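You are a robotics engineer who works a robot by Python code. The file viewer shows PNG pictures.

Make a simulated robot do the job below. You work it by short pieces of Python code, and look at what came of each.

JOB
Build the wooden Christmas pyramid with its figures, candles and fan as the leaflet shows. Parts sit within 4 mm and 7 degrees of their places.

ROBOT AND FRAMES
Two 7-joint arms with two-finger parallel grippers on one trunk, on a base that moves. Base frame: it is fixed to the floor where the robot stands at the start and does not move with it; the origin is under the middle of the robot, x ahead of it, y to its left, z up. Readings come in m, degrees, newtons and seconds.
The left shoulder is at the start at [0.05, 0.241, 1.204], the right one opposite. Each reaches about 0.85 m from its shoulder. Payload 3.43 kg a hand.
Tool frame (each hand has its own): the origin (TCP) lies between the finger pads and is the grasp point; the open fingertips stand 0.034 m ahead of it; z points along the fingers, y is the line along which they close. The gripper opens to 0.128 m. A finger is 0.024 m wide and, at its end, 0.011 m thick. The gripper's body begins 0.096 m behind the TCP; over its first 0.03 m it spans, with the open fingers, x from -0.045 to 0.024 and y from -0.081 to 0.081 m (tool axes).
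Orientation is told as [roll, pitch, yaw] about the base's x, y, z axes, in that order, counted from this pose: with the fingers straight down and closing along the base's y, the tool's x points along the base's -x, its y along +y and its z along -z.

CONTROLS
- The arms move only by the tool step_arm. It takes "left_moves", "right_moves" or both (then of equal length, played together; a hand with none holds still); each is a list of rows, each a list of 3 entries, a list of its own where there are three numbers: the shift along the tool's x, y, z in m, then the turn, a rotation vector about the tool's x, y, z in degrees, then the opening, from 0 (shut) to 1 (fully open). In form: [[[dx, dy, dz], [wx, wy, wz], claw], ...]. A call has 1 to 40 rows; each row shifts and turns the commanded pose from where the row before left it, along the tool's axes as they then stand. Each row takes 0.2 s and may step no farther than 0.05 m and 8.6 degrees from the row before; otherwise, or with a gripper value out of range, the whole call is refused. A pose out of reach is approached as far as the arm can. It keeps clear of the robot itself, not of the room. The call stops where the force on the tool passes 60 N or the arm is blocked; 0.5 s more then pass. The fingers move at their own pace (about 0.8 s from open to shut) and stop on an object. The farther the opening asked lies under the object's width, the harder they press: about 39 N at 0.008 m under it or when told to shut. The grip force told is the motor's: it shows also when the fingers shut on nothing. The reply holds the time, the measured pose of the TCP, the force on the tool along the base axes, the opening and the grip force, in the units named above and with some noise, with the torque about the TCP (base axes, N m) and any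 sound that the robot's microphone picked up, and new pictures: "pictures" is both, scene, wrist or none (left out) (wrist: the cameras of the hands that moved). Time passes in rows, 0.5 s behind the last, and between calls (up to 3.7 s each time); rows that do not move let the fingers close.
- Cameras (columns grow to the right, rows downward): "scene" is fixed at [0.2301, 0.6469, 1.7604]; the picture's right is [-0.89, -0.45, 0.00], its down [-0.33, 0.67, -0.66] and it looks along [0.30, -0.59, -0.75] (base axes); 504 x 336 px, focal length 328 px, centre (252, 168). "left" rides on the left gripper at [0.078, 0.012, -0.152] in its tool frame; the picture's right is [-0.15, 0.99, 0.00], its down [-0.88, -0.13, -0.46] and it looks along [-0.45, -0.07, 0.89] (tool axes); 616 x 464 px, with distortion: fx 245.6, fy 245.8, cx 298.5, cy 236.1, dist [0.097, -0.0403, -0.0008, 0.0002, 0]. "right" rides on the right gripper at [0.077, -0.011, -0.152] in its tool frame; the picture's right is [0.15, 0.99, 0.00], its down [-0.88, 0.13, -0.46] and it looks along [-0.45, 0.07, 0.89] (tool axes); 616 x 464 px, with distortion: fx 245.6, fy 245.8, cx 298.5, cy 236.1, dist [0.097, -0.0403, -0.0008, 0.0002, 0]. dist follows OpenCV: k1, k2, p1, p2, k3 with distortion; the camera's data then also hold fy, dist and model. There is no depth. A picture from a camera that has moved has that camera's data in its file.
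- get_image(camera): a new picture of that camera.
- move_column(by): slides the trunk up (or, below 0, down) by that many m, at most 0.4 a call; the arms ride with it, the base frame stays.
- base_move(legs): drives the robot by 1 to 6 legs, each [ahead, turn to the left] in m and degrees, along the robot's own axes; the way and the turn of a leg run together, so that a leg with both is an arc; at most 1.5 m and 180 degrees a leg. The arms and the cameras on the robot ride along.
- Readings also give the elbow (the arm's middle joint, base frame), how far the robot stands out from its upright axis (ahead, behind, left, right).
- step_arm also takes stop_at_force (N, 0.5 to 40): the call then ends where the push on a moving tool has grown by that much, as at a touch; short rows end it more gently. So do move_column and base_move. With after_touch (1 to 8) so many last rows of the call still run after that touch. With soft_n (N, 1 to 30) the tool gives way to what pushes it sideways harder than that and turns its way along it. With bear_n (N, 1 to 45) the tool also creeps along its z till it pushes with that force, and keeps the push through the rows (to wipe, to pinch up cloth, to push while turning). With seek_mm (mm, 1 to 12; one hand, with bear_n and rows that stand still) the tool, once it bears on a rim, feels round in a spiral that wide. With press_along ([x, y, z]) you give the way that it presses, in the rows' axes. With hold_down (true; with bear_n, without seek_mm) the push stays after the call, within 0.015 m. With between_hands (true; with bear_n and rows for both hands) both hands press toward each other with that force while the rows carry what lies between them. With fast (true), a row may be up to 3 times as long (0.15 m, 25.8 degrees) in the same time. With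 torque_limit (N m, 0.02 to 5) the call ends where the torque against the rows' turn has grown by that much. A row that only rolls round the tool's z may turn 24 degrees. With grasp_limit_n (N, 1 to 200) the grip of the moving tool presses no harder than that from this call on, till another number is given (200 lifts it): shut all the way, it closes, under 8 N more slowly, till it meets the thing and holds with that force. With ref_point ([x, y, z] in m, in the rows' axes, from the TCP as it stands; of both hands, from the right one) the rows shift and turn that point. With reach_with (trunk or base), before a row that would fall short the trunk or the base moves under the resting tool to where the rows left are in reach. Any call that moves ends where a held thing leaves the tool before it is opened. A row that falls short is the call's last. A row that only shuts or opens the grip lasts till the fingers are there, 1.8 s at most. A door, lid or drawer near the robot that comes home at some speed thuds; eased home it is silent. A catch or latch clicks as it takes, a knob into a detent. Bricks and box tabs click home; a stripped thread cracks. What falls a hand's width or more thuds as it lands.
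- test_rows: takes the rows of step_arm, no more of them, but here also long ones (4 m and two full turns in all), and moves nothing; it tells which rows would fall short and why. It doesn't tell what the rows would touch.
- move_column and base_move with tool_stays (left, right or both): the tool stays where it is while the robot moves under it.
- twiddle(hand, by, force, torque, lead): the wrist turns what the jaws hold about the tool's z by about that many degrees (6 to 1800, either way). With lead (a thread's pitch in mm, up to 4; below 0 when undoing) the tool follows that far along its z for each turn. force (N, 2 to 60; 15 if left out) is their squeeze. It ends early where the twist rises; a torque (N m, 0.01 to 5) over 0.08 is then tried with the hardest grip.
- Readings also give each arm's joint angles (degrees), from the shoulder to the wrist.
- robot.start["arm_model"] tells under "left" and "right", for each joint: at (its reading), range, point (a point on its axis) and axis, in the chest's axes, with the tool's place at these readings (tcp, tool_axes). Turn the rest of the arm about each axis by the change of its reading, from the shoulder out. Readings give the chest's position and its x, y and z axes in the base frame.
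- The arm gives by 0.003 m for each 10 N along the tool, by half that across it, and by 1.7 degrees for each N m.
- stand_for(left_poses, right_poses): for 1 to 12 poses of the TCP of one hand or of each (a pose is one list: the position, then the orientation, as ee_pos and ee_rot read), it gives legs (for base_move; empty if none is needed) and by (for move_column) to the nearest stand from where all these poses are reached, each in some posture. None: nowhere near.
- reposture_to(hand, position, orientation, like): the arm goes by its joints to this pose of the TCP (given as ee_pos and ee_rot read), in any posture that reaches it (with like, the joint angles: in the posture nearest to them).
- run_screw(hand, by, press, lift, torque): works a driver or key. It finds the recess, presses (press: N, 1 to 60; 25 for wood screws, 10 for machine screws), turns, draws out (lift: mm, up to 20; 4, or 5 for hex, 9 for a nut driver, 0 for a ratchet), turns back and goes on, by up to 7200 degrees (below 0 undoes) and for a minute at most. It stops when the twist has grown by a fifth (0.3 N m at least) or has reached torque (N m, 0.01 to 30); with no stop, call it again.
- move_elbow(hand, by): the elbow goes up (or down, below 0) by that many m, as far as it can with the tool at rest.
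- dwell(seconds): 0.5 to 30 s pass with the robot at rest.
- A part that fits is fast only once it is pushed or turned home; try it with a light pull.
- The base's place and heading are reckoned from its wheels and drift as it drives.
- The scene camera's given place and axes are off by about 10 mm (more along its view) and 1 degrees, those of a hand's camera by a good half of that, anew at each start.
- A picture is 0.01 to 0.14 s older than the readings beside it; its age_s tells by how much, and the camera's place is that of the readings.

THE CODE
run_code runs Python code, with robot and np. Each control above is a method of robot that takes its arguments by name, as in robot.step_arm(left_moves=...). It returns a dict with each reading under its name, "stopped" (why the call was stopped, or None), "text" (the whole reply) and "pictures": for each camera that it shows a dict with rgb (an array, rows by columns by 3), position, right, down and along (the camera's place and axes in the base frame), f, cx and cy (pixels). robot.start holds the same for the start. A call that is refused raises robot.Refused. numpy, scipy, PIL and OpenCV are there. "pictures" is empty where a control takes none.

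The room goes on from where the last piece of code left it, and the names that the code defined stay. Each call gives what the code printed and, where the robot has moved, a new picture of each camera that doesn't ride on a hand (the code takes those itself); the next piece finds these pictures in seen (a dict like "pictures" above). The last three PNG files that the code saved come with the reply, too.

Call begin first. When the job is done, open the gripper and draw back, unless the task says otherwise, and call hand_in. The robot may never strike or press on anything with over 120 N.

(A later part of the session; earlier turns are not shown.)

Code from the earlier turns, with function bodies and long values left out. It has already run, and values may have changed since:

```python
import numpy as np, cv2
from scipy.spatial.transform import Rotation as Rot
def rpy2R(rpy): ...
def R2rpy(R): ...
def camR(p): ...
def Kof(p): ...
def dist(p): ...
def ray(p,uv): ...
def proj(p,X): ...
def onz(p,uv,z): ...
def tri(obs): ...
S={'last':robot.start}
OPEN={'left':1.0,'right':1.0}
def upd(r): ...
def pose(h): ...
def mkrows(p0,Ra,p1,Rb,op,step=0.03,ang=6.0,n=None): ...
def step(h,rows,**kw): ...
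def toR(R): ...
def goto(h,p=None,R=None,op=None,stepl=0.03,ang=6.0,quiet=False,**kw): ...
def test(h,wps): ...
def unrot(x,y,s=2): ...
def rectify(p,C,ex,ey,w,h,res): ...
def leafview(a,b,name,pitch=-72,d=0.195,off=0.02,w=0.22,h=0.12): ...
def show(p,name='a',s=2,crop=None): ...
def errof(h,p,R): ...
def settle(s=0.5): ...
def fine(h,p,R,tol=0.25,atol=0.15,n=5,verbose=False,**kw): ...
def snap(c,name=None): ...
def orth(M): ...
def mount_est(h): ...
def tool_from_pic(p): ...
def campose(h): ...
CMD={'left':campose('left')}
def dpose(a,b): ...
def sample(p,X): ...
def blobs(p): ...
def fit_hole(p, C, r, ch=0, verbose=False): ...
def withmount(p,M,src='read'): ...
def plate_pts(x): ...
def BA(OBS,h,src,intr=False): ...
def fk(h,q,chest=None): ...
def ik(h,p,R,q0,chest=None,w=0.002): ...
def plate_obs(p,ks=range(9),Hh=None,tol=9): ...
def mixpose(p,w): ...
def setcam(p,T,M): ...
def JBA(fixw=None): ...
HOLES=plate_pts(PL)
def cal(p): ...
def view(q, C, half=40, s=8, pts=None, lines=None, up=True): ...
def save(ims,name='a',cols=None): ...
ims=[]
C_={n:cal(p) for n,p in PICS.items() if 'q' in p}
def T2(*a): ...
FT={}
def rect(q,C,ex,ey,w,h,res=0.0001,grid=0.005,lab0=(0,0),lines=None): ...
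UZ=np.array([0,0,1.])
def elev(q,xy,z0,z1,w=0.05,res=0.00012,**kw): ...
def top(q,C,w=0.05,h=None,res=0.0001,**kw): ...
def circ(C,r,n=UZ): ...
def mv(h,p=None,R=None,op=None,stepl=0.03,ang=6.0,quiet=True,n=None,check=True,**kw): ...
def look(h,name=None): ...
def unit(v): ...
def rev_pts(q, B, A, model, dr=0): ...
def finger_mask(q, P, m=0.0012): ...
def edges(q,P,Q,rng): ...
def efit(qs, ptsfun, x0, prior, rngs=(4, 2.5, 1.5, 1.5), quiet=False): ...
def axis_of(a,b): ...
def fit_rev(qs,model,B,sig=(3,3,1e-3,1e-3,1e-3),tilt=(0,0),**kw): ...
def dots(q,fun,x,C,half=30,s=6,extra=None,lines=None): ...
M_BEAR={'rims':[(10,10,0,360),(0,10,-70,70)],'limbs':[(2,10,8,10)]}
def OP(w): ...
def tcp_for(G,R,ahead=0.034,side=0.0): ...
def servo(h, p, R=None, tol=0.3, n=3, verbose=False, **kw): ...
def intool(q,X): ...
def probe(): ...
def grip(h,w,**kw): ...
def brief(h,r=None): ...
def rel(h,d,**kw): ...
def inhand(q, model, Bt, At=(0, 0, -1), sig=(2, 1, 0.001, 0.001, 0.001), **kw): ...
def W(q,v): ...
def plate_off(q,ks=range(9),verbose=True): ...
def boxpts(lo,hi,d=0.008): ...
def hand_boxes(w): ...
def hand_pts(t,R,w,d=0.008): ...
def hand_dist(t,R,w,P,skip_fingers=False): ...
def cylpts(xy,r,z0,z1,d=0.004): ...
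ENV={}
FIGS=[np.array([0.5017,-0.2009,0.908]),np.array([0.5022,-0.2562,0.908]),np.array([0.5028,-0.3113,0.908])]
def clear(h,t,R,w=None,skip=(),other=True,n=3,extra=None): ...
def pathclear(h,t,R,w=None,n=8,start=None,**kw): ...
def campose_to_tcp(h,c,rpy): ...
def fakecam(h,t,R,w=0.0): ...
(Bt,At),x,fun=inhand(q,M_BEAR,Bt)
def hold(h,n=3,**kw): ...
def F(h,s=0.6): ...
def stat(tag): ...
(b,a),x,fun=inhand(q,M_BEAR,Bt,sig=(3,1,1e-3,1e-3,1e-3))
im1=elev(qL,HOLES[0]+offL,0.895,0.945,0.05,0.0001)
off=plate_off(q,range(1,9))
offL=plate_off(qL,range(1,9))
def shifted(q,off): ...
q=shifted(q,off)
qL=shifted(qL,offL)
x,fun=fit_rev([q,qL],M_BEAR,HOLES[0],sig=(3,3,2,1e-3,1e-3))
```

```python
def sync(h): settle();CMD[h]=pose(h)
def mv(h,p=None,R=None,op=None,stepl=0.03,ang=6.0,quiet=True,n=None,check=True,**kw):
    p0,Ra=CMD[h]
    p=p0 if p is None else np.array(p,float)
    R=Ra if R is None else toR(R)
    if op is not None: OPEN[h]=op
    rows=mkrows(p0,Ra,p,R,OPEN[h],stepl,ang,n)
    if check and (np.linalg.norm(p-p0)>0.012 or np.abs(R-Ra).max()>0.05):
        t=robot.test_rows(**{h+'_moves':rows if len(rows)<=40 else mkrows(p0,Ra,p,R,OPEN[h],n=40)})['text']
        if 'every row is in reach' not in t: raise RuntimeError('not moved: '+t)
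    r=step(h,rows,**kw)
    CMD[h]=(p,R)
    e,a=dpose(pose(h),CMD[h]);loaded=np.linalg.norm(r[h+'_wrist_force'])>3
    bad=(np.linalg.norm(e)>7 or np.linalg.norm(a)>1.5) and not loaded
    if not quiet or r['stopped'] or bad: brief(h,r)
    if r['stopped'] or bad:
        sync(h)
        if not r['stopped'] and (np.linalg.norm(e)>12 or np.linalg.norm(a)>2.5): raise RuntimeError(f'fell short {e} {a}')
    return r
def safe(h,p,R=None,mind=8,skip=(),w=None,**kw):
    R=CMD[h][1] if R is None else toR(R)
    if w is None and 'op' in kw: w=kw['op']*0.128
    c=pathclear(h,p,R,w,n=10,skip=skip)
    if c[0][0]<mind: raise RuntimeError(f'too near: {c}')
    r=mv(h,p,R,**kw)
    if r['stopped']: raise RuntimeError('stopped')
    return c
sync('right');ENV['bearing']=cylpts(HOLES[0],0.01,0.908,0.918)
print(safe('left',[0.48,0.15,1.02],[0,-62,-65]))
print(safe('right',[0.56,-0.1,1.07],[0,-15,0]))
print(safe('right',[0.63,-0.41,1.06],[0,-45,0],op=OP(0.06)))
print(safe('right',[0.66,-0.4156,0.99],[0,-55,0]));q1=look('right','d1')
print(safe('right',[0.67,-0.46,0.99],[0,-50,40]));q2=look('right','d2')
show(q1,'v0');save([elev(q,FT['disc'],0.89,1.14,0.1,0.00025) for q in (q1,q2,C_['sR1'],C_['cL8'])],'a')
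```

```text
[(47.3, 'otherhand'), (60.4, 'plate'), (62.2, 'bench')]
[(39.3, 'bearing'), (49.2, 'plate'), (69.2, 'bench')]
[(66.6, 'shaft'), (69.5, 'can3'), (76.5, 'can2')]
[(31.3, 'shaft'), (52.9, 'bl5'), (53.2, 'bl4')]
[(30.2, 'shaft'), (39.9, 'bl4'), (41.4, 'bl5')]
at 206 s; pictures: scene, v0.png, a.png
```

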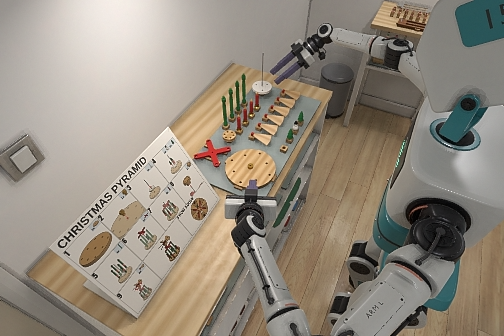

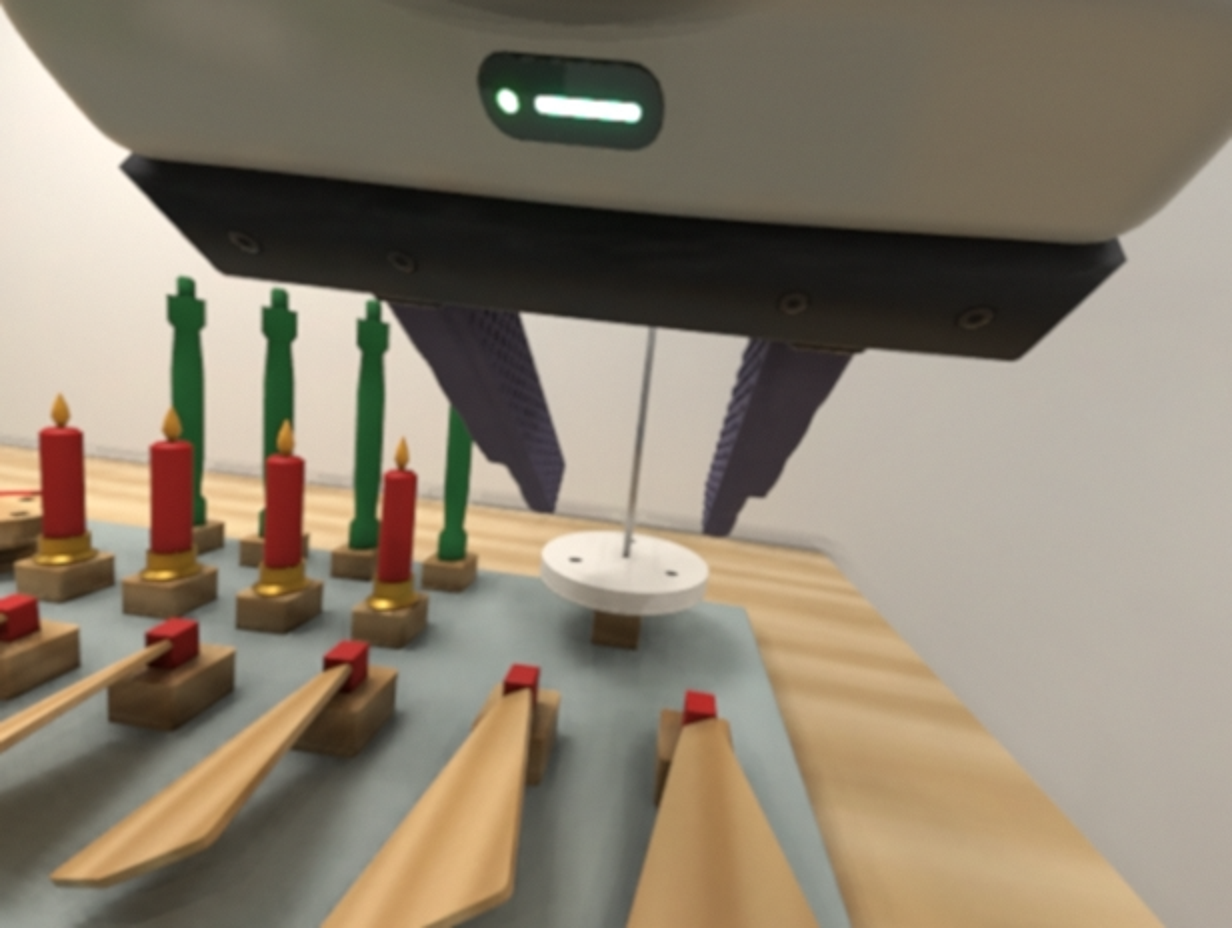

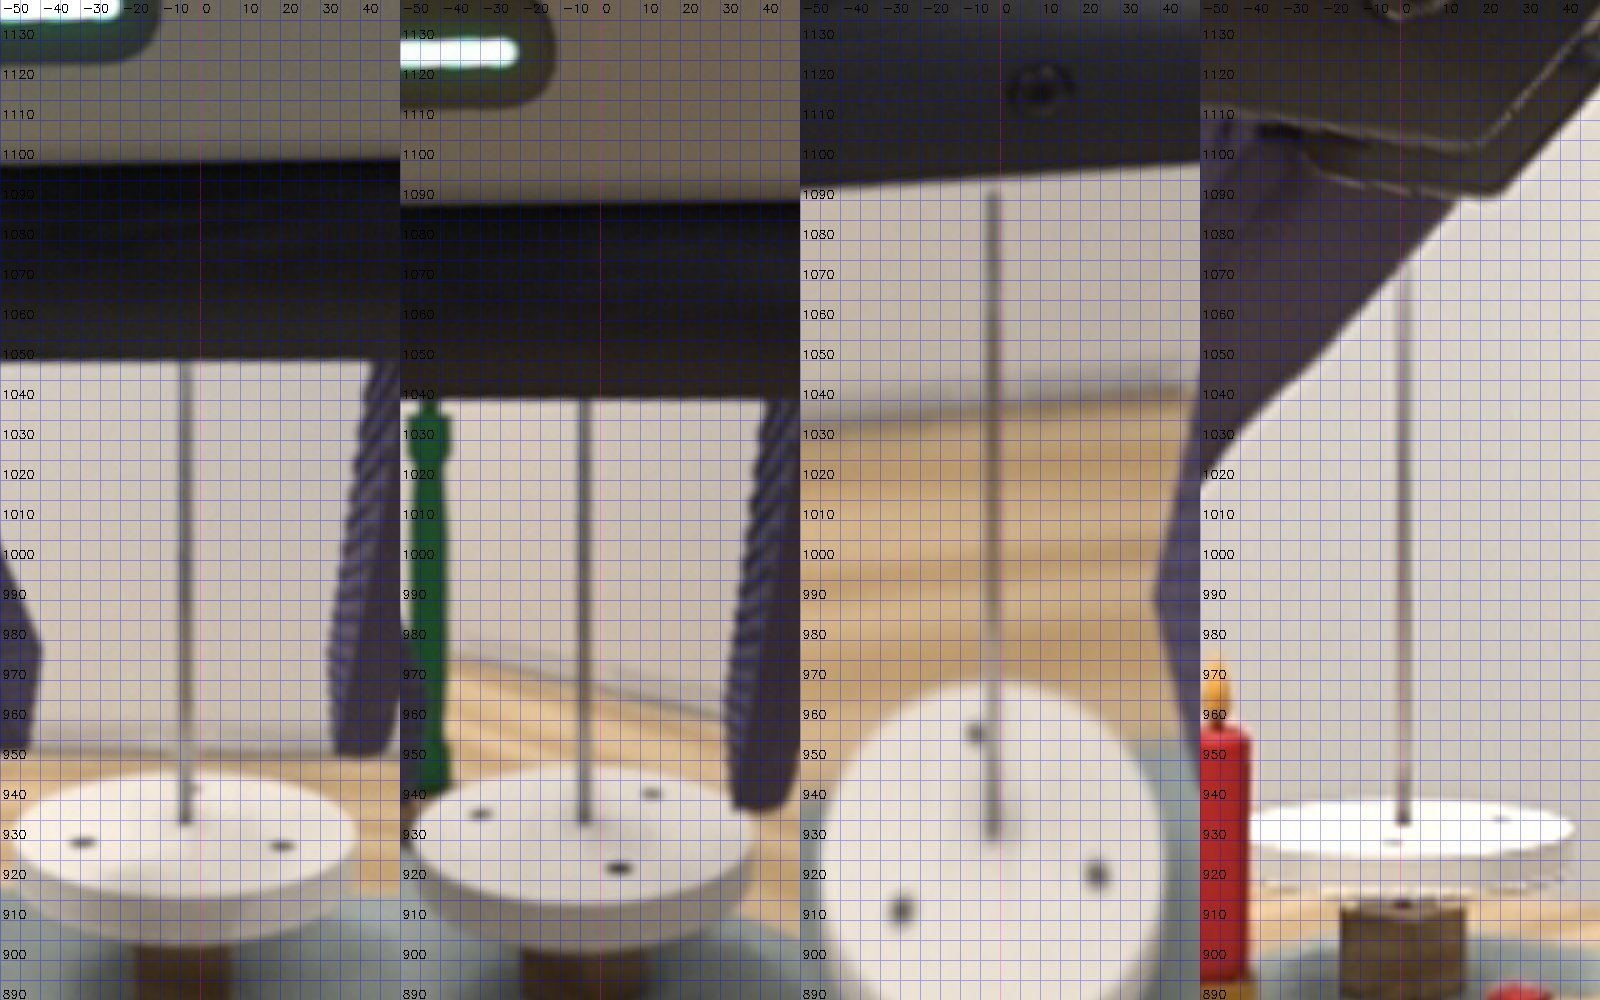

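```python
M_SHAFT={'rims':[(0,42,0,360),(-10,42,-75,75)],'limbs':[(15,1.9,95,1.9)],'ds':3}
qs=[C_[n] for n in ['d1','d2','sR1','sR0','sR2']]
B0=[0.7265,-0.4122,0.9335]
x,fun=fit_rev(qs[:2],M_SHAFT,B0,sig=(3,3,2,1,1),rngs=(5,3,2,1.5));print(x)
xa,fun=fit_rev(qs,M_SHAFT,B0,sig=(3,3,2,1,1),rngs=(5,3,2,1.5));print(xa)
for q in qs: print(fit_rev([q],M_SHAFT,x[:3]/1000,quiet=True)[0])
DISC=x[:3]/1000
save([dots(q,fun,x,DISC,(60,40),5) for q in qs[:2]]+[top(q,DISC,0.096,res=0.00016,lines=[circ(DISC+0.028*np.array([np.cos(a),np.sin(a),0]),0.003) for a in np.radians([0,120,240])]+[circ(DISC,0.042)]) for q in qs[1:3]],'a',2)
```

```text
fit n=338/350 med=0.16px
[ 724.3764 -411.9984  934.7193   -0.0372   -0.0173   -0.0976]
   fit n=803/875 med=0.30px
[ 723.9768 -412.506   934.5904   -0.164     0.0278   -0.1033]
[ 724.8219 -411.9283  934.7193   -0.       -0.       -0.0757]
[ 723.0975 -413.1332  934.7193    0.       -0.       -0.1765]
[ 723.7504 -413.2293  934.7193   -0.       -0.        0.0179]
[ 724.0353 -412.3761  934.7193   -0.       -0.       -0.0569]
[ 722.3437 -413.1388  934.7193   -0.        0.        0.0117]
at 206 s; pictures: a.png
```

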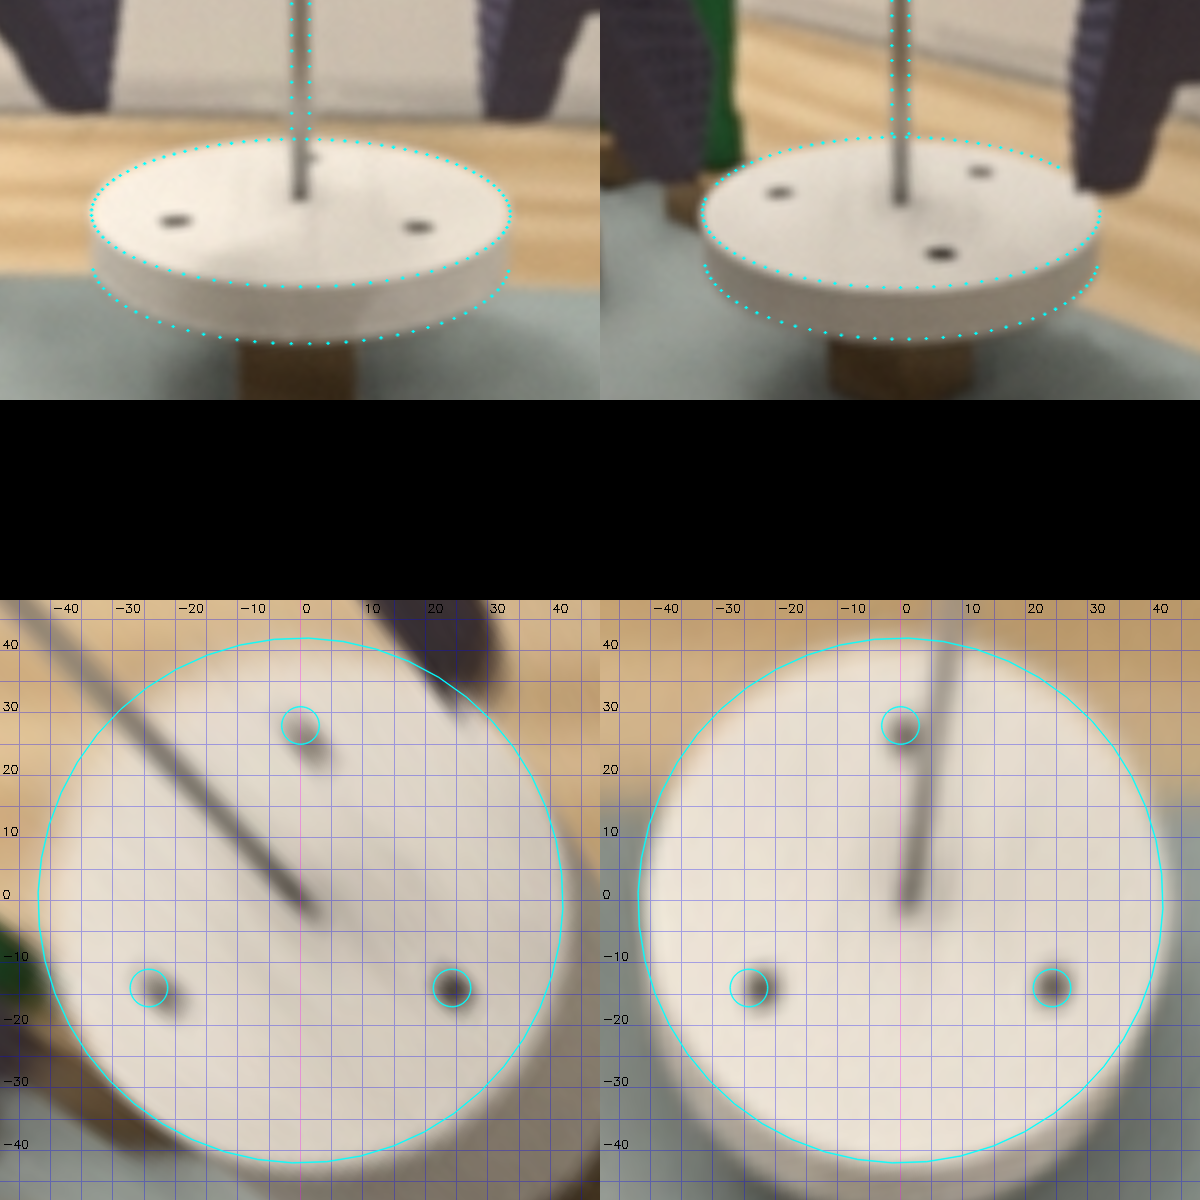

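```python
DISC=np.array([0.724,-0.4123,0.9345]);ENV['shaft']=np.vstack([cylpts(DISC,0.042,0.9245,0.9345),cylpts(DISC,0.002,0.935,1.096)])
Rg=rpy2R([0,-50,40]);G=np.array([DISC[0],DISC[1],0.967]);tg=tcp_for(G,Rg,0.012)
print(safe('right',tg-0.04*Rg[:,2],Rg,op=OP(0.03)))
print(safe('right',tg,Rg,mind=5,stepl=0.01))
q=look('right');x,fun=fit_rev([q],M_SHAFT,DISC,sig=(3,3,0.7,0.3,0.3));print(x)
g=intool(q,[x[0]/1000,x[1]/1000,G[2]]);print(g)
save([dots(q,fun,x,DISC+[0,0,0.03],(60,70),5)],'a')
```

```text
[(14.2, 'shaft'), (45.7, 'bl5'), (48.5, 'bl4')]
[(9.2, 'shaft'), (35.7, 'holders'), (55.7, 'bench')]
   fit n=153/175 med=0.09px
[ 723.8755 -412.6363  934.206     0.0344   -0.1435   -0.1736]
[-0.0021 -0.0026  0.0139]
at 209 s; pictures: scene, a.png
```

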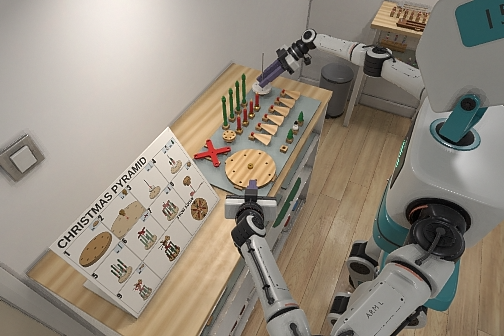

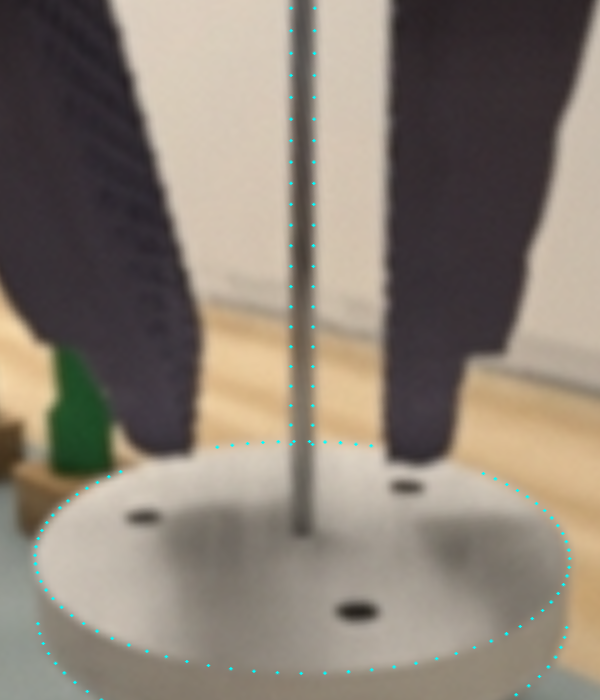

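```python
def trel(h,d,**kw): return mv(h,CMD[h][0]+CMD[h][1]@np.array(d)/1000,**kw)
def level(h,R,q):
    # re-anchor the commanded orientation on the measured one
    dR=toR(R)@q['T'][1].T;return np.degrees(Rot.from_matrix(dR).as_rotvec())
print(level('right',Rg,q))
trel('right',[-1.5,-2.6,1.2],op=OP(0.014))
for i in range(3):
    q=look('right');x,fun=fit_rev([q],M_SHAFT,DISC,sig=(3,3,0.7,0.3,0.3));g=intool(q,[x[0]/1000,x[1]/1000,G[2]]);print(g,level('right',Rg,q))
    if abs(g[1])<0.0005: break
    trel('right',[0,g[1]*800,0])
Bt=intool(q,x[:3]/1000);At=q['T'][1].T@UZ
grip('right',0.0,grasp_limit_n=200);print(F('right'))
q=look('right');(b,a),x,fun=inhand(q,M_SHAFT,Bt,At,sig=(2,2,1,1,1));print(b,a,x)
rel('right',[0,0,12],stepl=0.003,stop_at_force=15,quiet=False)
rel('right',[0,0,25],stepl=0.006,stop_at_force=15,quiet=False)
q=look('right');(b,a),x,fun=inhand(q,M_SHAFT,Bt,At,sig=(2,2,1,1,1));print(b,a,x)
save([dots(q,fun,x,W(q,b),(60,70),5)],'a')
```

```text
[ 0.1234 -0.2378  0.0955]
   fit n=137/175 med=0.11px
[0.0001 0.0004 0.0117] [ 0.1693 -0.2243  0.1287]
right t 211.3 pos [0.717, -0.4187, 0.9756] rot [0.1, -49.7, 39.8] F [-0.1, 0.8, -0.2] T [-0.02, 0.05, -0.01] open 0.0025 grip 39.6 stop None
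[ 0.1  0.5 -1.1]
   fit n=107/175 med=0.11px
[0.0253 0.0001 0.034 ] [-0.7627 -0.0009 -0.6467] [ 0.667  -0.2274 -0.2605 -0.0135 -0.068   0.0076]
right t 213.8 pos [0.7165, -0.4191, 0.9857] rot [0.0, -49.9, 39.9] F [0.9, 0.6, -1.0] T [0.02, -0.06, 0.01] open 0.0027 grip 38.7 stop None
right t 215.2 pos [0.7182, -0.4208, 1.0117] rot [0.0, -49.8, 39.9] F [0.1, 0.2, -0.4] T [-0.04, 0.02, 0.0] open 0.0027 grip 39.1 stop None
   fit n=104/175 med=0.13px
[0.0254 0.0001 0.0337] [-0.7625 -0.0017 -0.6469] [ 0.3921 -0.2353 -0.1491 -0.0301 -0.1092  0.0066]
at 216 s; pictures: scene, a.png
```

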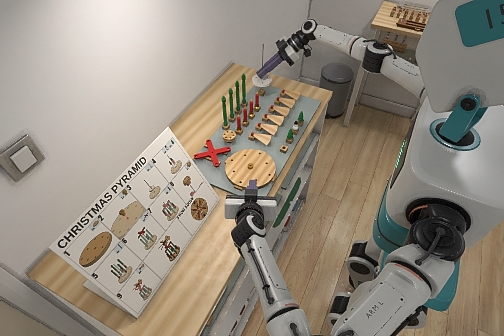

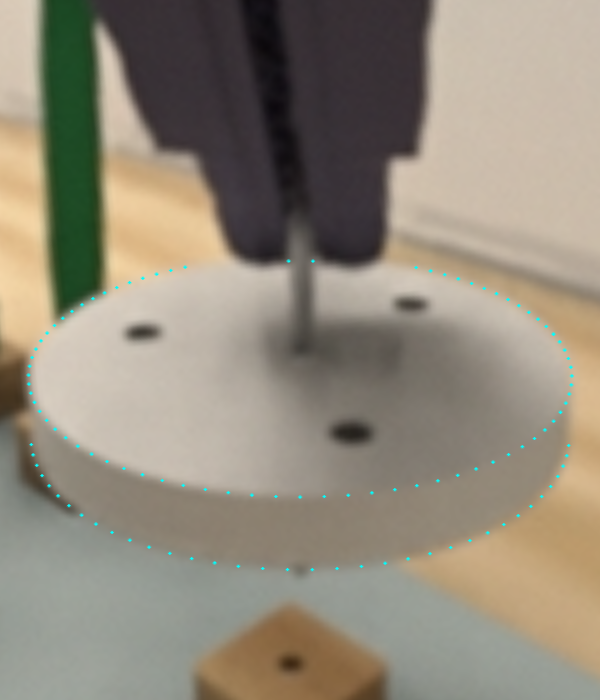

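```python
Bt,At=b,a;del ENV['shaft']
def alignR(R,At,Aw=UZ):
    a=R@At;v=np.cross(a,Aw);return Rot.from_rotvec(v).as_matrix()@R
def carry(h,B,R,Bt,**kw): return safe(h,np.array(B)-toR(R)@Bt,R,**kw)
Rg=alignR(rpy2R([0,-50,40]),At);print(R2rpy(Rg))
print(carry('right',[0.71,-0.41,1.01],Rg,Bt))
print(carry('right',[0.59,-0.36,1.02],Rg,Bt))
print(carry('right',[0.575,-0.05,1.02],Rg,Bt))
print(carry('right',HOLES[0]+[0,0,0.065],Rg,Bt))
def find_obs(h,tgt,others,az,el=(10,28),dist=(0.16,0.34),N=2500,mind=22,top=4,vis=None,seed=0):
    # others: list of (t,R,w) of the working hand; az: bearing range of the camera as seen from the target
    rs=np.random.RandomState(seed);tgt=np.array(tgt,float);c=[]
    E=np.vstack([hand_pts(t,R,w,0.015) for t,R,w in others]+[P[::2] for P in ENV.values()]);sh=np.array([0.05,0.241 if h=='left' else -0.241,0])+S['last']['chest position']
    for i in range(N):
        a=np.radians(rs.uniform(*az));e=np.radians(rs.uniform(*el));d=rs.uniform(*dist)
        cam=tgt+d*np.array([np.cos(e)*np.cos(a),np.cos(e)*np.sin(a),np.sin(e)])
        rpy=[0,rs.uniform(-85,-40),np.degrees(a)-180+rs.uniform(-45,45)];t,R=campose_to_tcp(h,cam,rpy)
        dw=np.linalg.norm(t-0.236*R[:,2]-sh)
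        if not 0.26<dw<0.58: continue
        q=fakecam(h,t,R);V=np.vstack([tgt]+([vis] if vis is not None else []));uv=np.atleast_2d(proj(q,V))
        if ((V-cam)@q['along']<0.05).any() or uv[:,0].min()<50 or uv[:,0].max()>566 or uv[:,1].min()<30 or uv[:,1].max()>285 or finger_mask(q,V,0.014).any(): continue
        ex=unit(np.cross(tgt-cam,UZ));res=np.linalg.norm(proj(q,tgt+0.001*ex)-uv[0]);c.append((-res,t,R,cam,rpy))
    c.sort(key=lambda v:v[0]);out=[];q0=S['last'][h+'_joint angles']
    for r_,t,R,cam,rpy in c:
        if hand_dist(t,R,0.0,E).min()<mind/1000: continue
        los=cam+np.linspace(0,0.88,20)[:,None]*(tgt-cam)
        if min(hand_dist(*o,los).min() for o in others)<0.003: continue
        rows=mkrows(*CMD[h],t,R,0,0.1,15)
        if 'every row is in reach' not in robot.test_rows(**{h+'_moves':rows})['text']: continue
        print('px/mm',round(-r_,2),'cam',cam,'rpy',np.round(rpy),pathclear(h,t,R,0.0)[:2]);out.append((t,R))
        if len(out)>=top: break
    return out
t0=CMD['right'][0]
cands=find_obs('left',HOLES[0]+[0,0,0.012],[(t0,Rg,0.004),(t0-[0,0,0.03],Rg,0.03)],(100,150),(10,22))
```

```text
[ -0.1468 -49.6892  40.1122]
[(74.0, 'pil3'), (76.9, 'holders'), (81.6, 'can3')]
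[(75.2, 'can3'), (78.4, 'pil3'), (103.2, 'bl4')]
[(96.3, 'can3'), (97.5, 'can2'), (98.2, 'fig0')]
[(65.2, 'bearing'), (75.2, 'plate'), (79.9, 'fig0')]
px/mm 3.16 cam [0.4702 0.1324 0.9508] rpy [  0. -68. -94.] [(24.0, 'bench'), (36.4, 'otherhand')]
px/mm 3.08 cam [0.4942 0.1565 0.9736] rpy [   0.  -69. -106.] [(46.5, 'bench'), (53.4, 'otherhand')]
px/mm 2.93 cam [0.4879 0.1495 0.9802] rpy [   0.  -55. -104.] [(27.6, 'otherhand'), (35.0, 'plate')]
px/mm 2.84 cam [0.5308 0.1573 0.9848] rpy [  0. -73. -37.] [(44.9, 'otherhand'), (46.4, 'leaflet')]
at 222 s; pictures: scene
```

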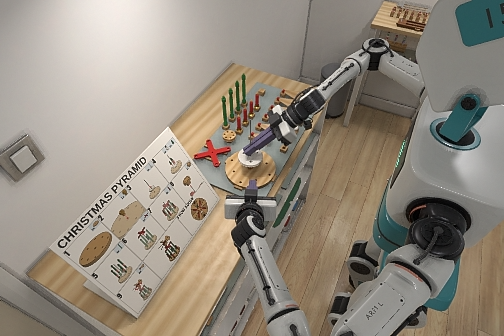

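```python
ENV['shaft']=np.vstack([cylpts(HOLES[0],0.042,0.935,0.975),cylpts(HOLES[0],0.002,0.935,1.135)])
OBS2=cands[1];print(safe('left',*OBS2));print(S['last']['left_joint angles'],S['last']['left_elbow'])
def lookp(h,name=None,ks=range(1,9),verbose=True):
    q=look(h);q=shifted(q,plate_off(q,ks,verbose))
    if name: C_[name]=q
    return q
qL=lookp('left');q=lookp('right')
(b,a),x,fun=inhand(q,M_SHAFT,Bt,At,sig=(2,2,1,1,1));print(b,a,'disc-hole',(W(q,b)-HOLES[0])*1000,q['T'][1]@a)
xx,f2=fit_rev([qL],M_SHAFT,W(q,b),sig=(3,3,3,1,1));print(xx-np.r_[HOLES[0]*1000,0,0,0])
save([elev(qL,HOLES[0],0.9,0.99,0.06,0.00012),elev(q,HOLES[0],0.9,0.99,0.06,0.00012)],'a');show(qL,'b')
```

```text
[(46.5, 'bench'), (49.2, 'shaft'), (53.4, 'otherhand')]
[69.3, 39.1, -82.3, 86.2, 143.9, -58.3, -84.6] [0.2893, 0.4206, 1.1155]
numpy/_core/fromnumeric.py:3860: RuntimeWarning: Mean of empty slice.
  return _methods._mean(a, axis=axis, dtype=dtype,
numpy/_core/_methods.py:144: RuntimeWarning: invalid value encountered in scalar divide
  ret = ret.dtype.type(ret / rcount)
Traceback (most recent call last):
  File "code44", line 8, in <module>
    qL=lookp('left');q=lookp('right')
  File "code44", line 5, in lookp
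    q=look(h);q=shifted(q,plate_off(q,ks,verbose))
                          ~~~~~~~~~^^^^^^^^^^^^^^
  File "code31", line 13, in plate_off
    if verbose: print('   holes',[k for k,_ in o],'off',np.median(d,0)[:2],'sd',d.std(0)[:2])
                                                        ~~~~~~~~~~~~~~^^^^
IndexError: invalid index to scalar variable.
at 224 s; pictures: scene
```

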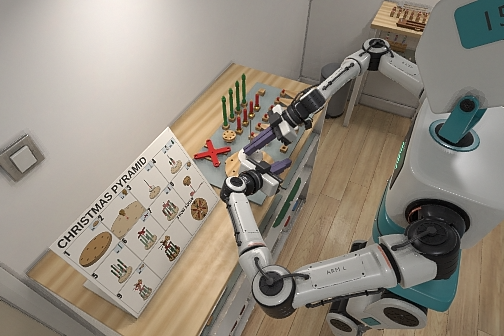

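```python
M_PLATE={'rims':[(0,90,0,360)],'ds':5}
for n in ['cL0','cL3','cL9','cR3']:
    fun=lambda q,x:rev_pts(q,x[:3]/1000,UZ,M_PLATE,x[3]/1000)
    qq=shifted(C_[n],plate_off(C_[n],verbose=False))
    print(efit([qq],fun,np.r_[HOLES[0]*1000,0],[2,2,1e-3,2])-np.r_[HOLES[0]*1000,0])
def dark(q,C,r):
    th=np.linspace(0,2*np.pi,12,endpoint=False);D=np.c_[np.cos(th),np.sin(th),0*th]
    if finger_mask(q,C+2*r*D).any(): return False
    out=sample(q,C+1.9*r*D);ins=sample(q,C+0.45*r*D)
    if np.isnan(out).any(): return False
    wood=(out[:,0]>out[:,2]*1.12)&(out[:,1]>out[:,0]*0.6)&(out[:,0]>out[:,1])
    return wood.mean()>0.9 and ins[:,0].min()<0.6*np.median(out[:,0])
def register(q,verbose=True,bear=True,extra=None,sig=1.2):
    ks=[k for k in range(1,9) if dark(q,HOLES[k],0.004)]
    def fun(qq,x):
        L=[rev_pts(qq,HOLES[k]+x[:3]/1000,UZ,{'rims':[(0,4.1,0,360)],'ds':1.3},x[3]/1000) for k in ks]
        L.append(rev_pts(qq,HOLES[0]+x[:3]/1000,UZ,{'rims':[(0,90,0,360)],'ds':8}))
        if bear: L.append(rev_pts(qq,HOLES[0]+x[:3]/1000,UZ,{**M_BEAR,'ds':1.2}))
        for B,Mo in (extra or []): L.append(rev_pts(qq,B+x[:3]/1000,UZ,Mo))
        return np.vstack([l[0] for l in L]),np.vstack([l[1] for l in L])
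    x=efit([q],fun,np.zeros(4),[sig,sig,sig,0.2],quiet=not verbose)
    if verbose: print('   reg',q['cam'],ks,x)
    return shifted(q,x[:3]/1000)
def lookp(h,name=None,**kw):
    q=register(look(h),**kw)
    if name: C_[name]=q
    return q
qL=lookp('left');q=lookp('right',bear=False)
(b,a),x,fun=inhand(q,M_SHAFT,Bt,At,sig=(2,2,1,1,1));print(b,a,'disc-hole',(W(q,b)-HOLES[0])*1000,q['T'][1]@a)
xx,f2=fit_rev([qL],M_SHAFT,W(q,b),sig=(3,3,3,1,1));print(xx-np.r_[HOLES[0]*1000,0,0,0])
save([elev(qL,HOLES[0],0.9,0.99,0.06,0.00012),elev(q,HOLES[0],0.9,0.99,0.06,0.00012)],'a');show(qL,'b')
```

```text
fit n=100/113 med=0.07px
[ 0.0957 -0.0326 -0.     -2.2431]
   fit n=104/113 med=0.06px
[ 0.0722 -0.0323 -0.     -1.9012]
   fit n=107/113 med=0.08px
[ 0.0429  0.0479 -0.     -1.9023]
   fit n=113/113 med=0.07px
[-0.0673  0.0635 -0.     -2.0636]
   fit n=193/228 med=0.28px
   reg left [5, 6, 7, 8] [ 1.609  -1.0709 -0.6945 -0.014 ]
   fit n=169/203 med=0.22px
   reg right [1, 3, 4, 5, 6, 7, 8] [ 0.5889  1.4146 -0.4635 -0.2164]
   fit n=110/175 med=0.13px
[ 0.0254 -0.0001  0.0342] [-0.7627 -0.0023 -0.6468] disc-hole [-0.6827 -0.2098 61.7434] [-0.0015 -0.0009  1.    ]
   fit n=92/175 med=0.21px
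[-1.1485  0.2    61.7698  0.1555 -0.4245  0.0092]
at 225 s; pictures: scene, a.png, b.png
```

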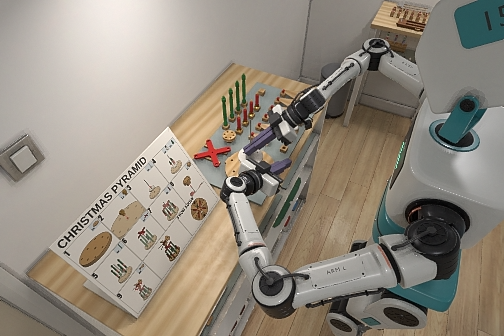

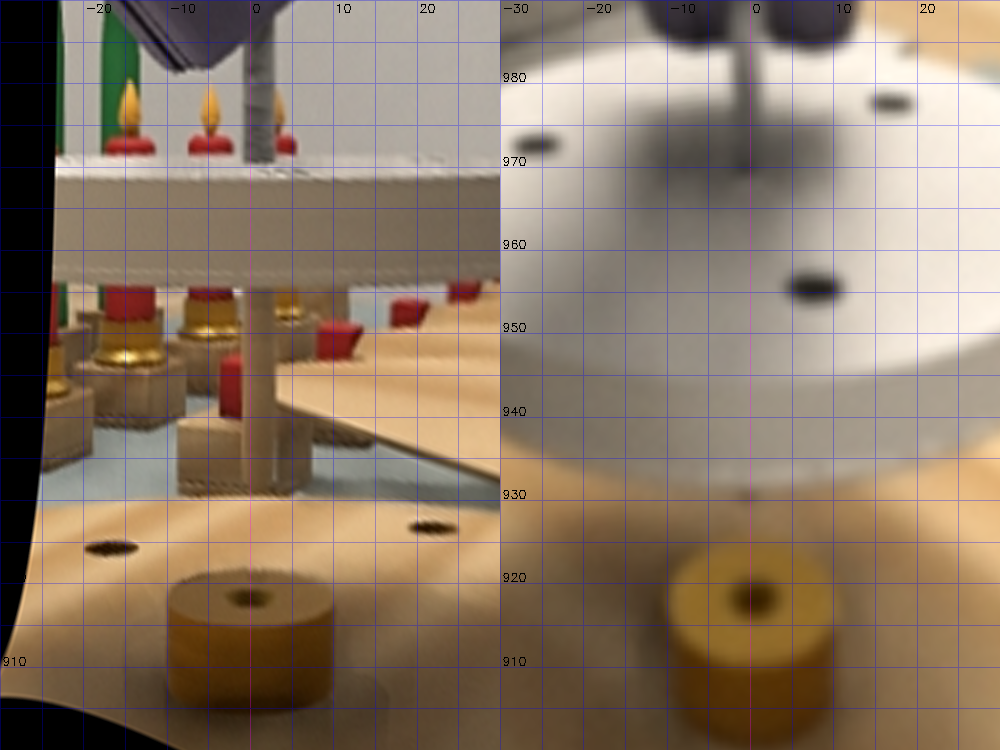

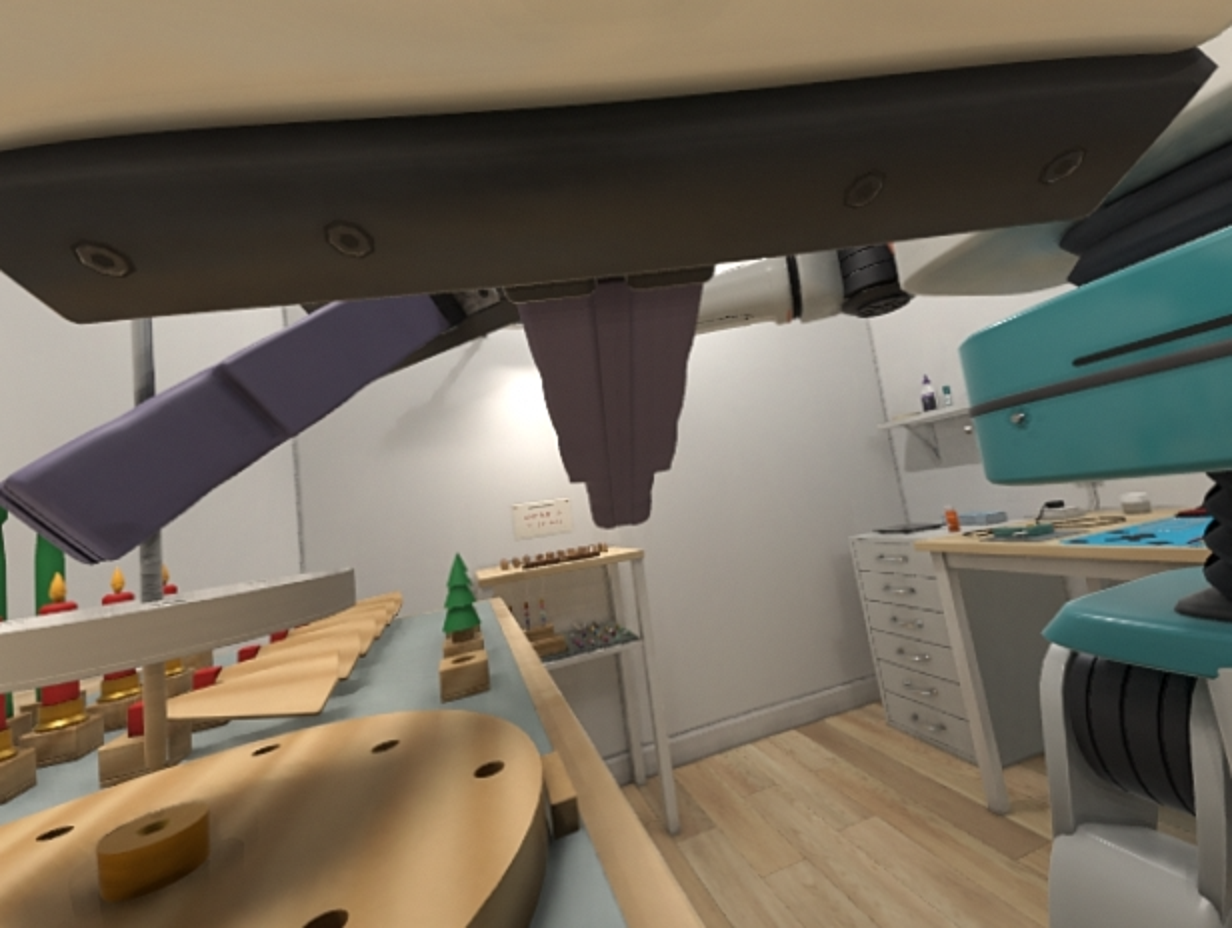

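```python
def register(q,verbose=True,bear=True,extra=None,sig=1.2):
    ks=[k for k in range(1,9) if dark(q,HOLES[k],0.004)]
    def fun(qq,x):
        L=[rev_pts(qq,HOLES[k]+x[:3]/1000,UZ,{'rims':[(0,4.1,0,360)],'ds':1.3},x[3]/1000) for k in ks]
        L.append(rev_pts(qq,HOLES[0]+x[:3]/1000,UZ,{'rims':[(0,88,0,360)],'ds':8}))
        if bear: L.append(rev_pts(qq,HOLES[0]+x[:3]/1000,UZ,{**M_BEAR,'ds':1.2}))
        for B,Mo in (extra or []): L.append(rev_pts(qq,B+x[:3]/1000,UZ,Mo))
        return np.vstack([l[0] for l in L]),np.vstack([l[1] for l in L])
    x=efit([q],fun,np.zeros(4),[sig,sig,sig,0.2],quiet=True)
    if verbose: print('   reg',q['cam'],ks,x)
    return shifted(q,x[:3]/1000)
rel('right',[1.25,-0.25,-9.5],stepl=0.003,stop_at_force=4)
def shaftstat():
    global qL,q
    qL=lookp('left');q=lookp('right',bear=False)
    (b,a),x,fun=inhand(q,M_SHAFT,Bt,At,sig=(2,2,1,1,1),quiet=True);e=(W(q,b)-HOLES[0])*1000
    xx,f2=fit_rev([qL,q],M_SHAFT,W(q,b),sig=(3,3,3,1,1),quiet=True);e2=xx-np.r_[HOLES[0]*1000,0,0,0]
    print('R only',e,'slip',x,'both',e2,'F',F('right'));return e2
e=shaftstat()
save([elev(qL,HOLES[0],0.9,0.97,0.05,0.0001),elev(q,HOLES[0],0.9,0.97,0.05,0.0001)],'a')
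```

```text
reg left [5, 6, 7, 8] [ 0.7984  0.5318 -0.1143  0.0025]
   reg right [3, 4, 5, 6, 7, 8] [ 0.128   1.3714  0.7344 -0.2015]
R only [ 0.8777 -0.6531 53.2158] slip [ 0.338  -0.1635 -0.2595  0.2308 -0.0129  0.1904] both [ 0.824  -0.6355 53.1539 -0.1498  0.064  -0.002 ] F [ 0.5  1.3 -0.5]
at 228 s; pictures: scene, a.png
```

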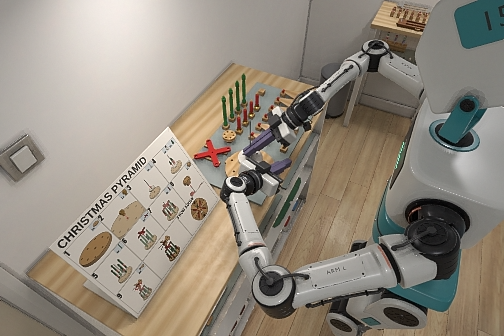

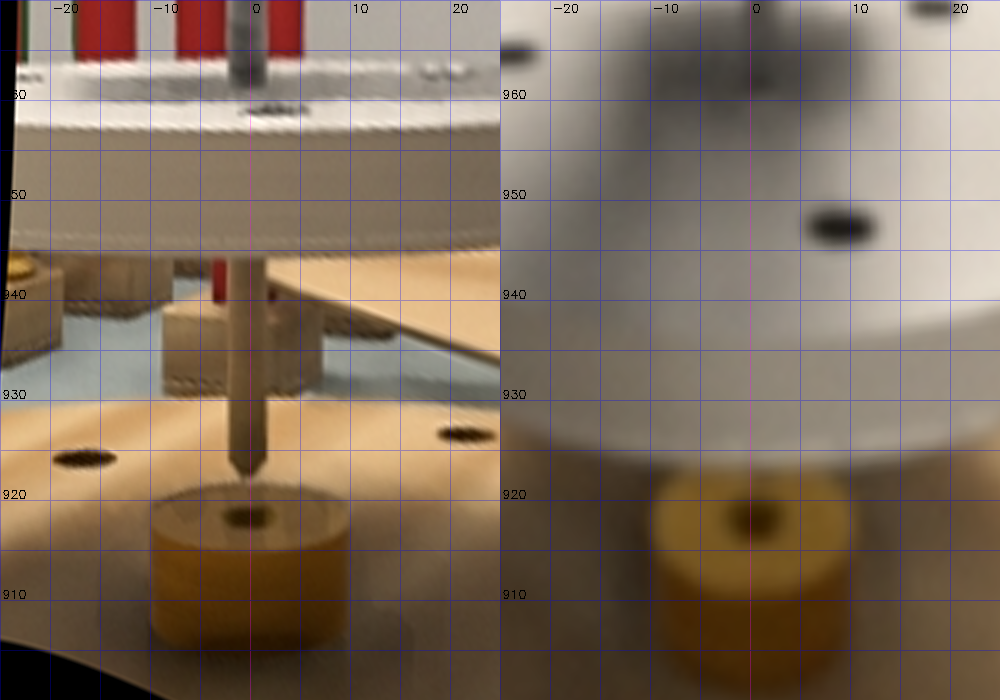

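```python
rel('right',[-0.4,0.3,-2],stop_at_force=4)
rel('right',[0,0,-10],stepl=0.002,stop_at_force=5,quiet=False);e=shaftstat()
if F('right')[2]<2.5: rel('right',[0,0,-16],stepl=0.002,stop_at_force=5,quiet=False);e=shaftstat()
save([elev(qL,HOLES[0],0.9,0.97,0.05,0.0001)],'a')
```

```text
right t 230.1 pos [0.5605, -0.0103, 0.9911] rot [-0.2, -49.7, 39.9] F [-0.3, 0.0, -0.7] T [-0.01, 0.02, 0.01] open 0.0027 grip 39.3 stop None
   reg left [5, 6, 7, 8] [ 0.7837  0.2102 -0.2438 -0.0185]
   reg right [3, 4, 5, 6, 7, 8] [ 0.5741  0.5139  0.8807 -0.1976]
R only [ 0.4705  0.1668 40.9323] slip [ 0.4402 -0.1338 -0.2891  0.0214  0.0679  0.0837] both [ 0.4272  0.1503 40.8994 -0.1251  0.104  -0.0046] F [ 0.6 -0.3 -0.4]
right t 234.7 pos [0.5606, -0.0092, 0.98] rot [-0.2, -49.8, 40.0] F [-1.2, -0.1, 0.4] T [0.0, -0.01, 0.0] open 0.0027 grip 38.5 stop stopped in row 9 (right hand): the force on the tool changed by as much as was asked; the commanded pose now lies on the row's line, as far along as the tool got
   >> ["stopped in row 9 (right hand): the force on the tool changed by as much as was asked; the commanded pose now lies on the row's line, as far along as the tool got"]
   reg left [5, 6] [ 0.73   -0.4019 -0.5084 -0.0008]
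   reg right [4, 5, 6, 7, 8] [-0.7982  0.5521  0.4101 -0.2277]
R only [ 0.2121 -0.1278 29.6366] slip [ 0.6303 -0.1208 -0.4327  0.016   0.2301  0.0703] both [ 0.0423 -0.4616 29.882   0.1164  0.1509  0.0211] F [-0.7  0.6  0.2]
at 237 s; pictures: scene, a.png
```

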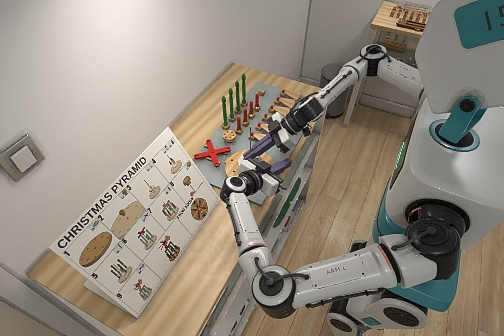

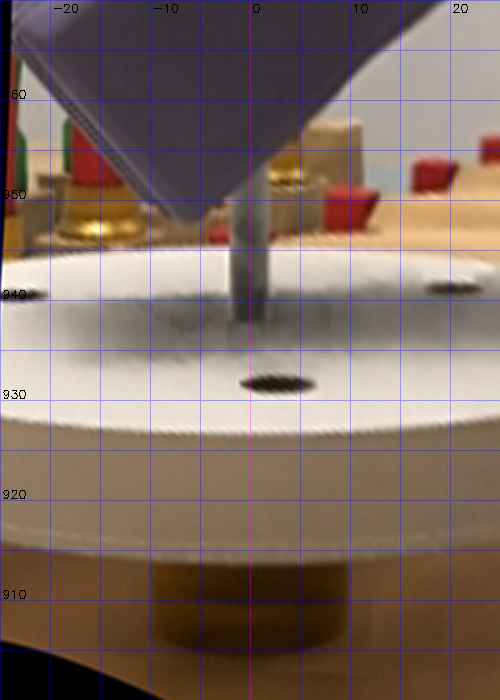

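```python
def brief(h,r=None):
    r=r or S['last']
    print(h[0].upper(),'pos',r[h+'_ee_pos'],'rot',r[h+'_ee_rot'],'F',r[h+'_wrist_force'],'T',r[h+'_wrist_torque'],'open',r[h+'_opening'],'grip',r[h+'_finger_force'],('STOP '+r['stopped'][:90]) if r.get('stopped') else '')
    ex=[l for l in r['text'].split('\n') if not l.startswith(('t:','left_','right_','trunk travel','robot x','stands out','chest ','at ','left joints allow','right joints allow','stopped in row'))]
    if ex: print('   >>',ex)
rel('right',[0,0,-3.5],stepl=0.001,stop_at_force=9,quiet=False);e=shaftstat()
rel('right',[0,0,2.5]);print(F('right'))
grip('right',0.012);grip('right',0.03)
e=shaftstat()
trel('right',[0,0,-50],stepl=0.01)
qL=lookp('left');q=lookp('right',bear=False)
xx,f2=fit_rev([qL,q],M_SHAFT,HOLES[0]+[0,0,0.03],sig=(3,3,3,2,2));print(xx-np.r_[HOLES[0]*1000,0,0,0])
DISC=xx[:3]/1000;DAX=axis_of(*xx[3:5])
save([top(q,DISC,0.096,res=0.00016,lines=[circ(DISC+0.027*np.array([np.cos(a),np.sin(a),0]),0.003) for a in np.radians([0,120,240])]+[circ(DISC,0.042)]),dots(q,f2,xx,DISC+[0,0,0.02],(60,60),5)],'a')
```

```text
R pos [0.5606, -0.0096, 0.9799] rot [0.0, -50.0, 39.9] F [-0.9, -0.8, 4.3] T [0.02, 0.02, 0.02] open 0.0027 grip 38.7 
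   reg left [5, 6] [ 0.696  -0.5897 -0.5687  0.0169]
   reg right [4, 5, 6, 7, 8] [-0.2254  0.6648 -0.012  -0.2281]
R only [ 0.2086 -0.1997 29.6718] slip [ 0.5995 -0.1095 -0.3808 -0.0261  0.1284  0.0655] both [ 0.114  -0.5356 29.8939  0.0218  0.0094  0.0284] F [-0.9  0.8  4.3]
[1.1 0.5 1.4]
R pos [0.5608, -0.0094, 0.98] rot [-0.1, -49.7, 39.8] F [-0.4, -0.2, 0.3] T [0.0, -0.02, -0.03] open 0.0116 grip 0.0 
R pos [0.5607, -0.0094, 0.9797] rot [-0.1, -49.7, 39.8] F [0.8, -0.4, -0.3] T [-0.01, -0.01, -0.02] open 0.0296 grip 0.2 
   reg left [5, 6] [ 0.7576 -0.4491 -0.5531 -0.0009]
   reg right [4, 5, 6, 7, 8] [-0.0511  1.6581  0.1827 -0.2261]
R only [-0.0565  0.2187 30.1722] slip [ 0.6539  0.4357  0.4236  0.7347  0.875  -0.1646] both [ 0.1968  0.4348 30.0793  0.3428  1.3056 -0.0227] F [ 0.3 -0.2  0.4]
   reg left [5, 6] [ 0.7665 -0.4423 -0.5335 -0.0027]
   reg right [4, 5, 6, 7, 8] [-1.2148  1.7799  0.1848 -0.3614]
   fit n=311/350 med=0.18px
[ 0.2825  0.5215 30.1125  0.287   1.2897  0.0259]
at 247 s; pictures: scene, a.png
```

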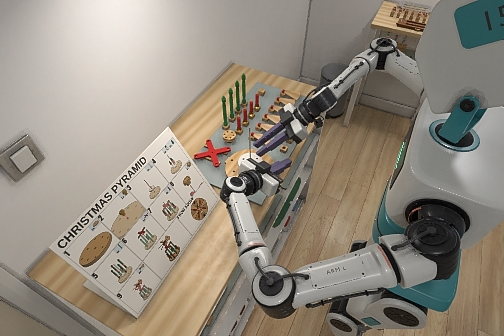

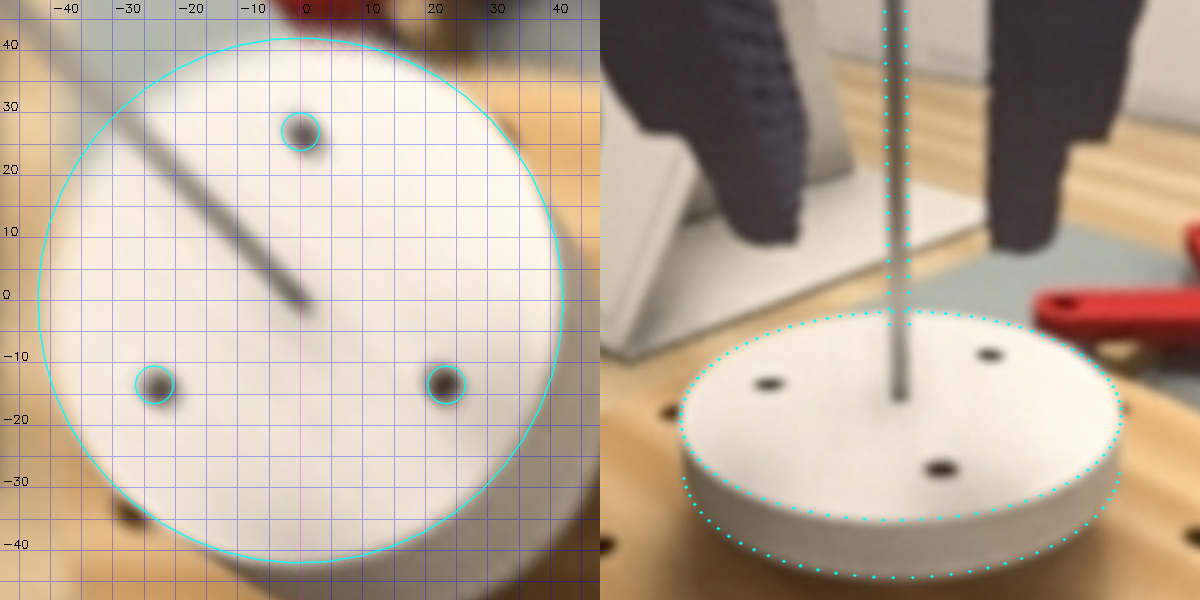

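```python
def set_shaft():
    ENV['shaft']=np.vstack([cylpts(DISC,0.042,DISC[2]-0.01,DISC[2]),cylpts(DISC,0.004,DISC[2],DISC[2]+0.162)])
set_shaft()
print(safe('right',[0.5,-0.16,1.04],[0,-45,20]))
Rf=rpy2R([0,-40,0])
print(safe('right',[0.49,-0.256,1.02],Rf,op=OP(0.09)))
print(safe('right',[0.495,-0.256,0.99],Rf))
q=look('right','f1');print(S['last']['right_joint angles'])
M_TREE={'limbs':[(8,11.1,17,8.6),(22.5,9.1,32,6.5),(36.5,6.4,50,1.2)],'rims':[(6.5,11.5,-80,80)]}
M_SNOW={'limbs':[(3,8.5,6,10.1),(6,10.1,9,10.5),(9,10.5,12,10.1),(12,10.1,15,8.6),(22,6.9,25,7.5),(25,7.5,28,6.9),(35,4.6,40,4.6)],'rims':[(41,4.6,100,260),(32,7.7,50,110),(32,7.7,250,310)]}
qs=[C_[n] for n in ['f1','sR3','sR2','cL4','cL5']]
ims=[]
for i,Mo in enumerate([M_TREE,M_SNOW,M_TREE]):
    x,fun=fit_rev(qs[:3],Mo,FIGS[i],sig=(3,3,1.5,1e-3,1e-3));print(x);FIGS[i]=x[:3]/1000
    ims+=[dots(qq,fun,x,FIGS[i]+[0,0,0.022],(32,62),4) for qq in qs[:2]]
save(ims,'a')
```

```text
[(21.3, 'shaft'), (37.6, 'otherhand'), (50.4, 'fig0')]
[(25.3, 'fig0'), (25.3, 'fig2'), (32.0, 'fig1')]
Traceback (most recent call last):
  File "code49", line 8, in <module>
    print(safe('right',[0.495,-0.256,0.99],Rf))
          ~~~~^^^^^^^^^^^^^^^^^^^^^^^^^^^^^^^^
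  File "code39", line 25, in safe
    if c[0][0]<mind: raise RuntimeError(f'too near: {c}')
                     ^^^^^^^^^^^^^^^^^^^^^^^^^^^^^^^^^^^^
RuntimeError: too near: [(0.0, 'fig0'), (0.0, 'fig2'), (33.8, 'fig1')]
at 250 s; pictures: scene
```

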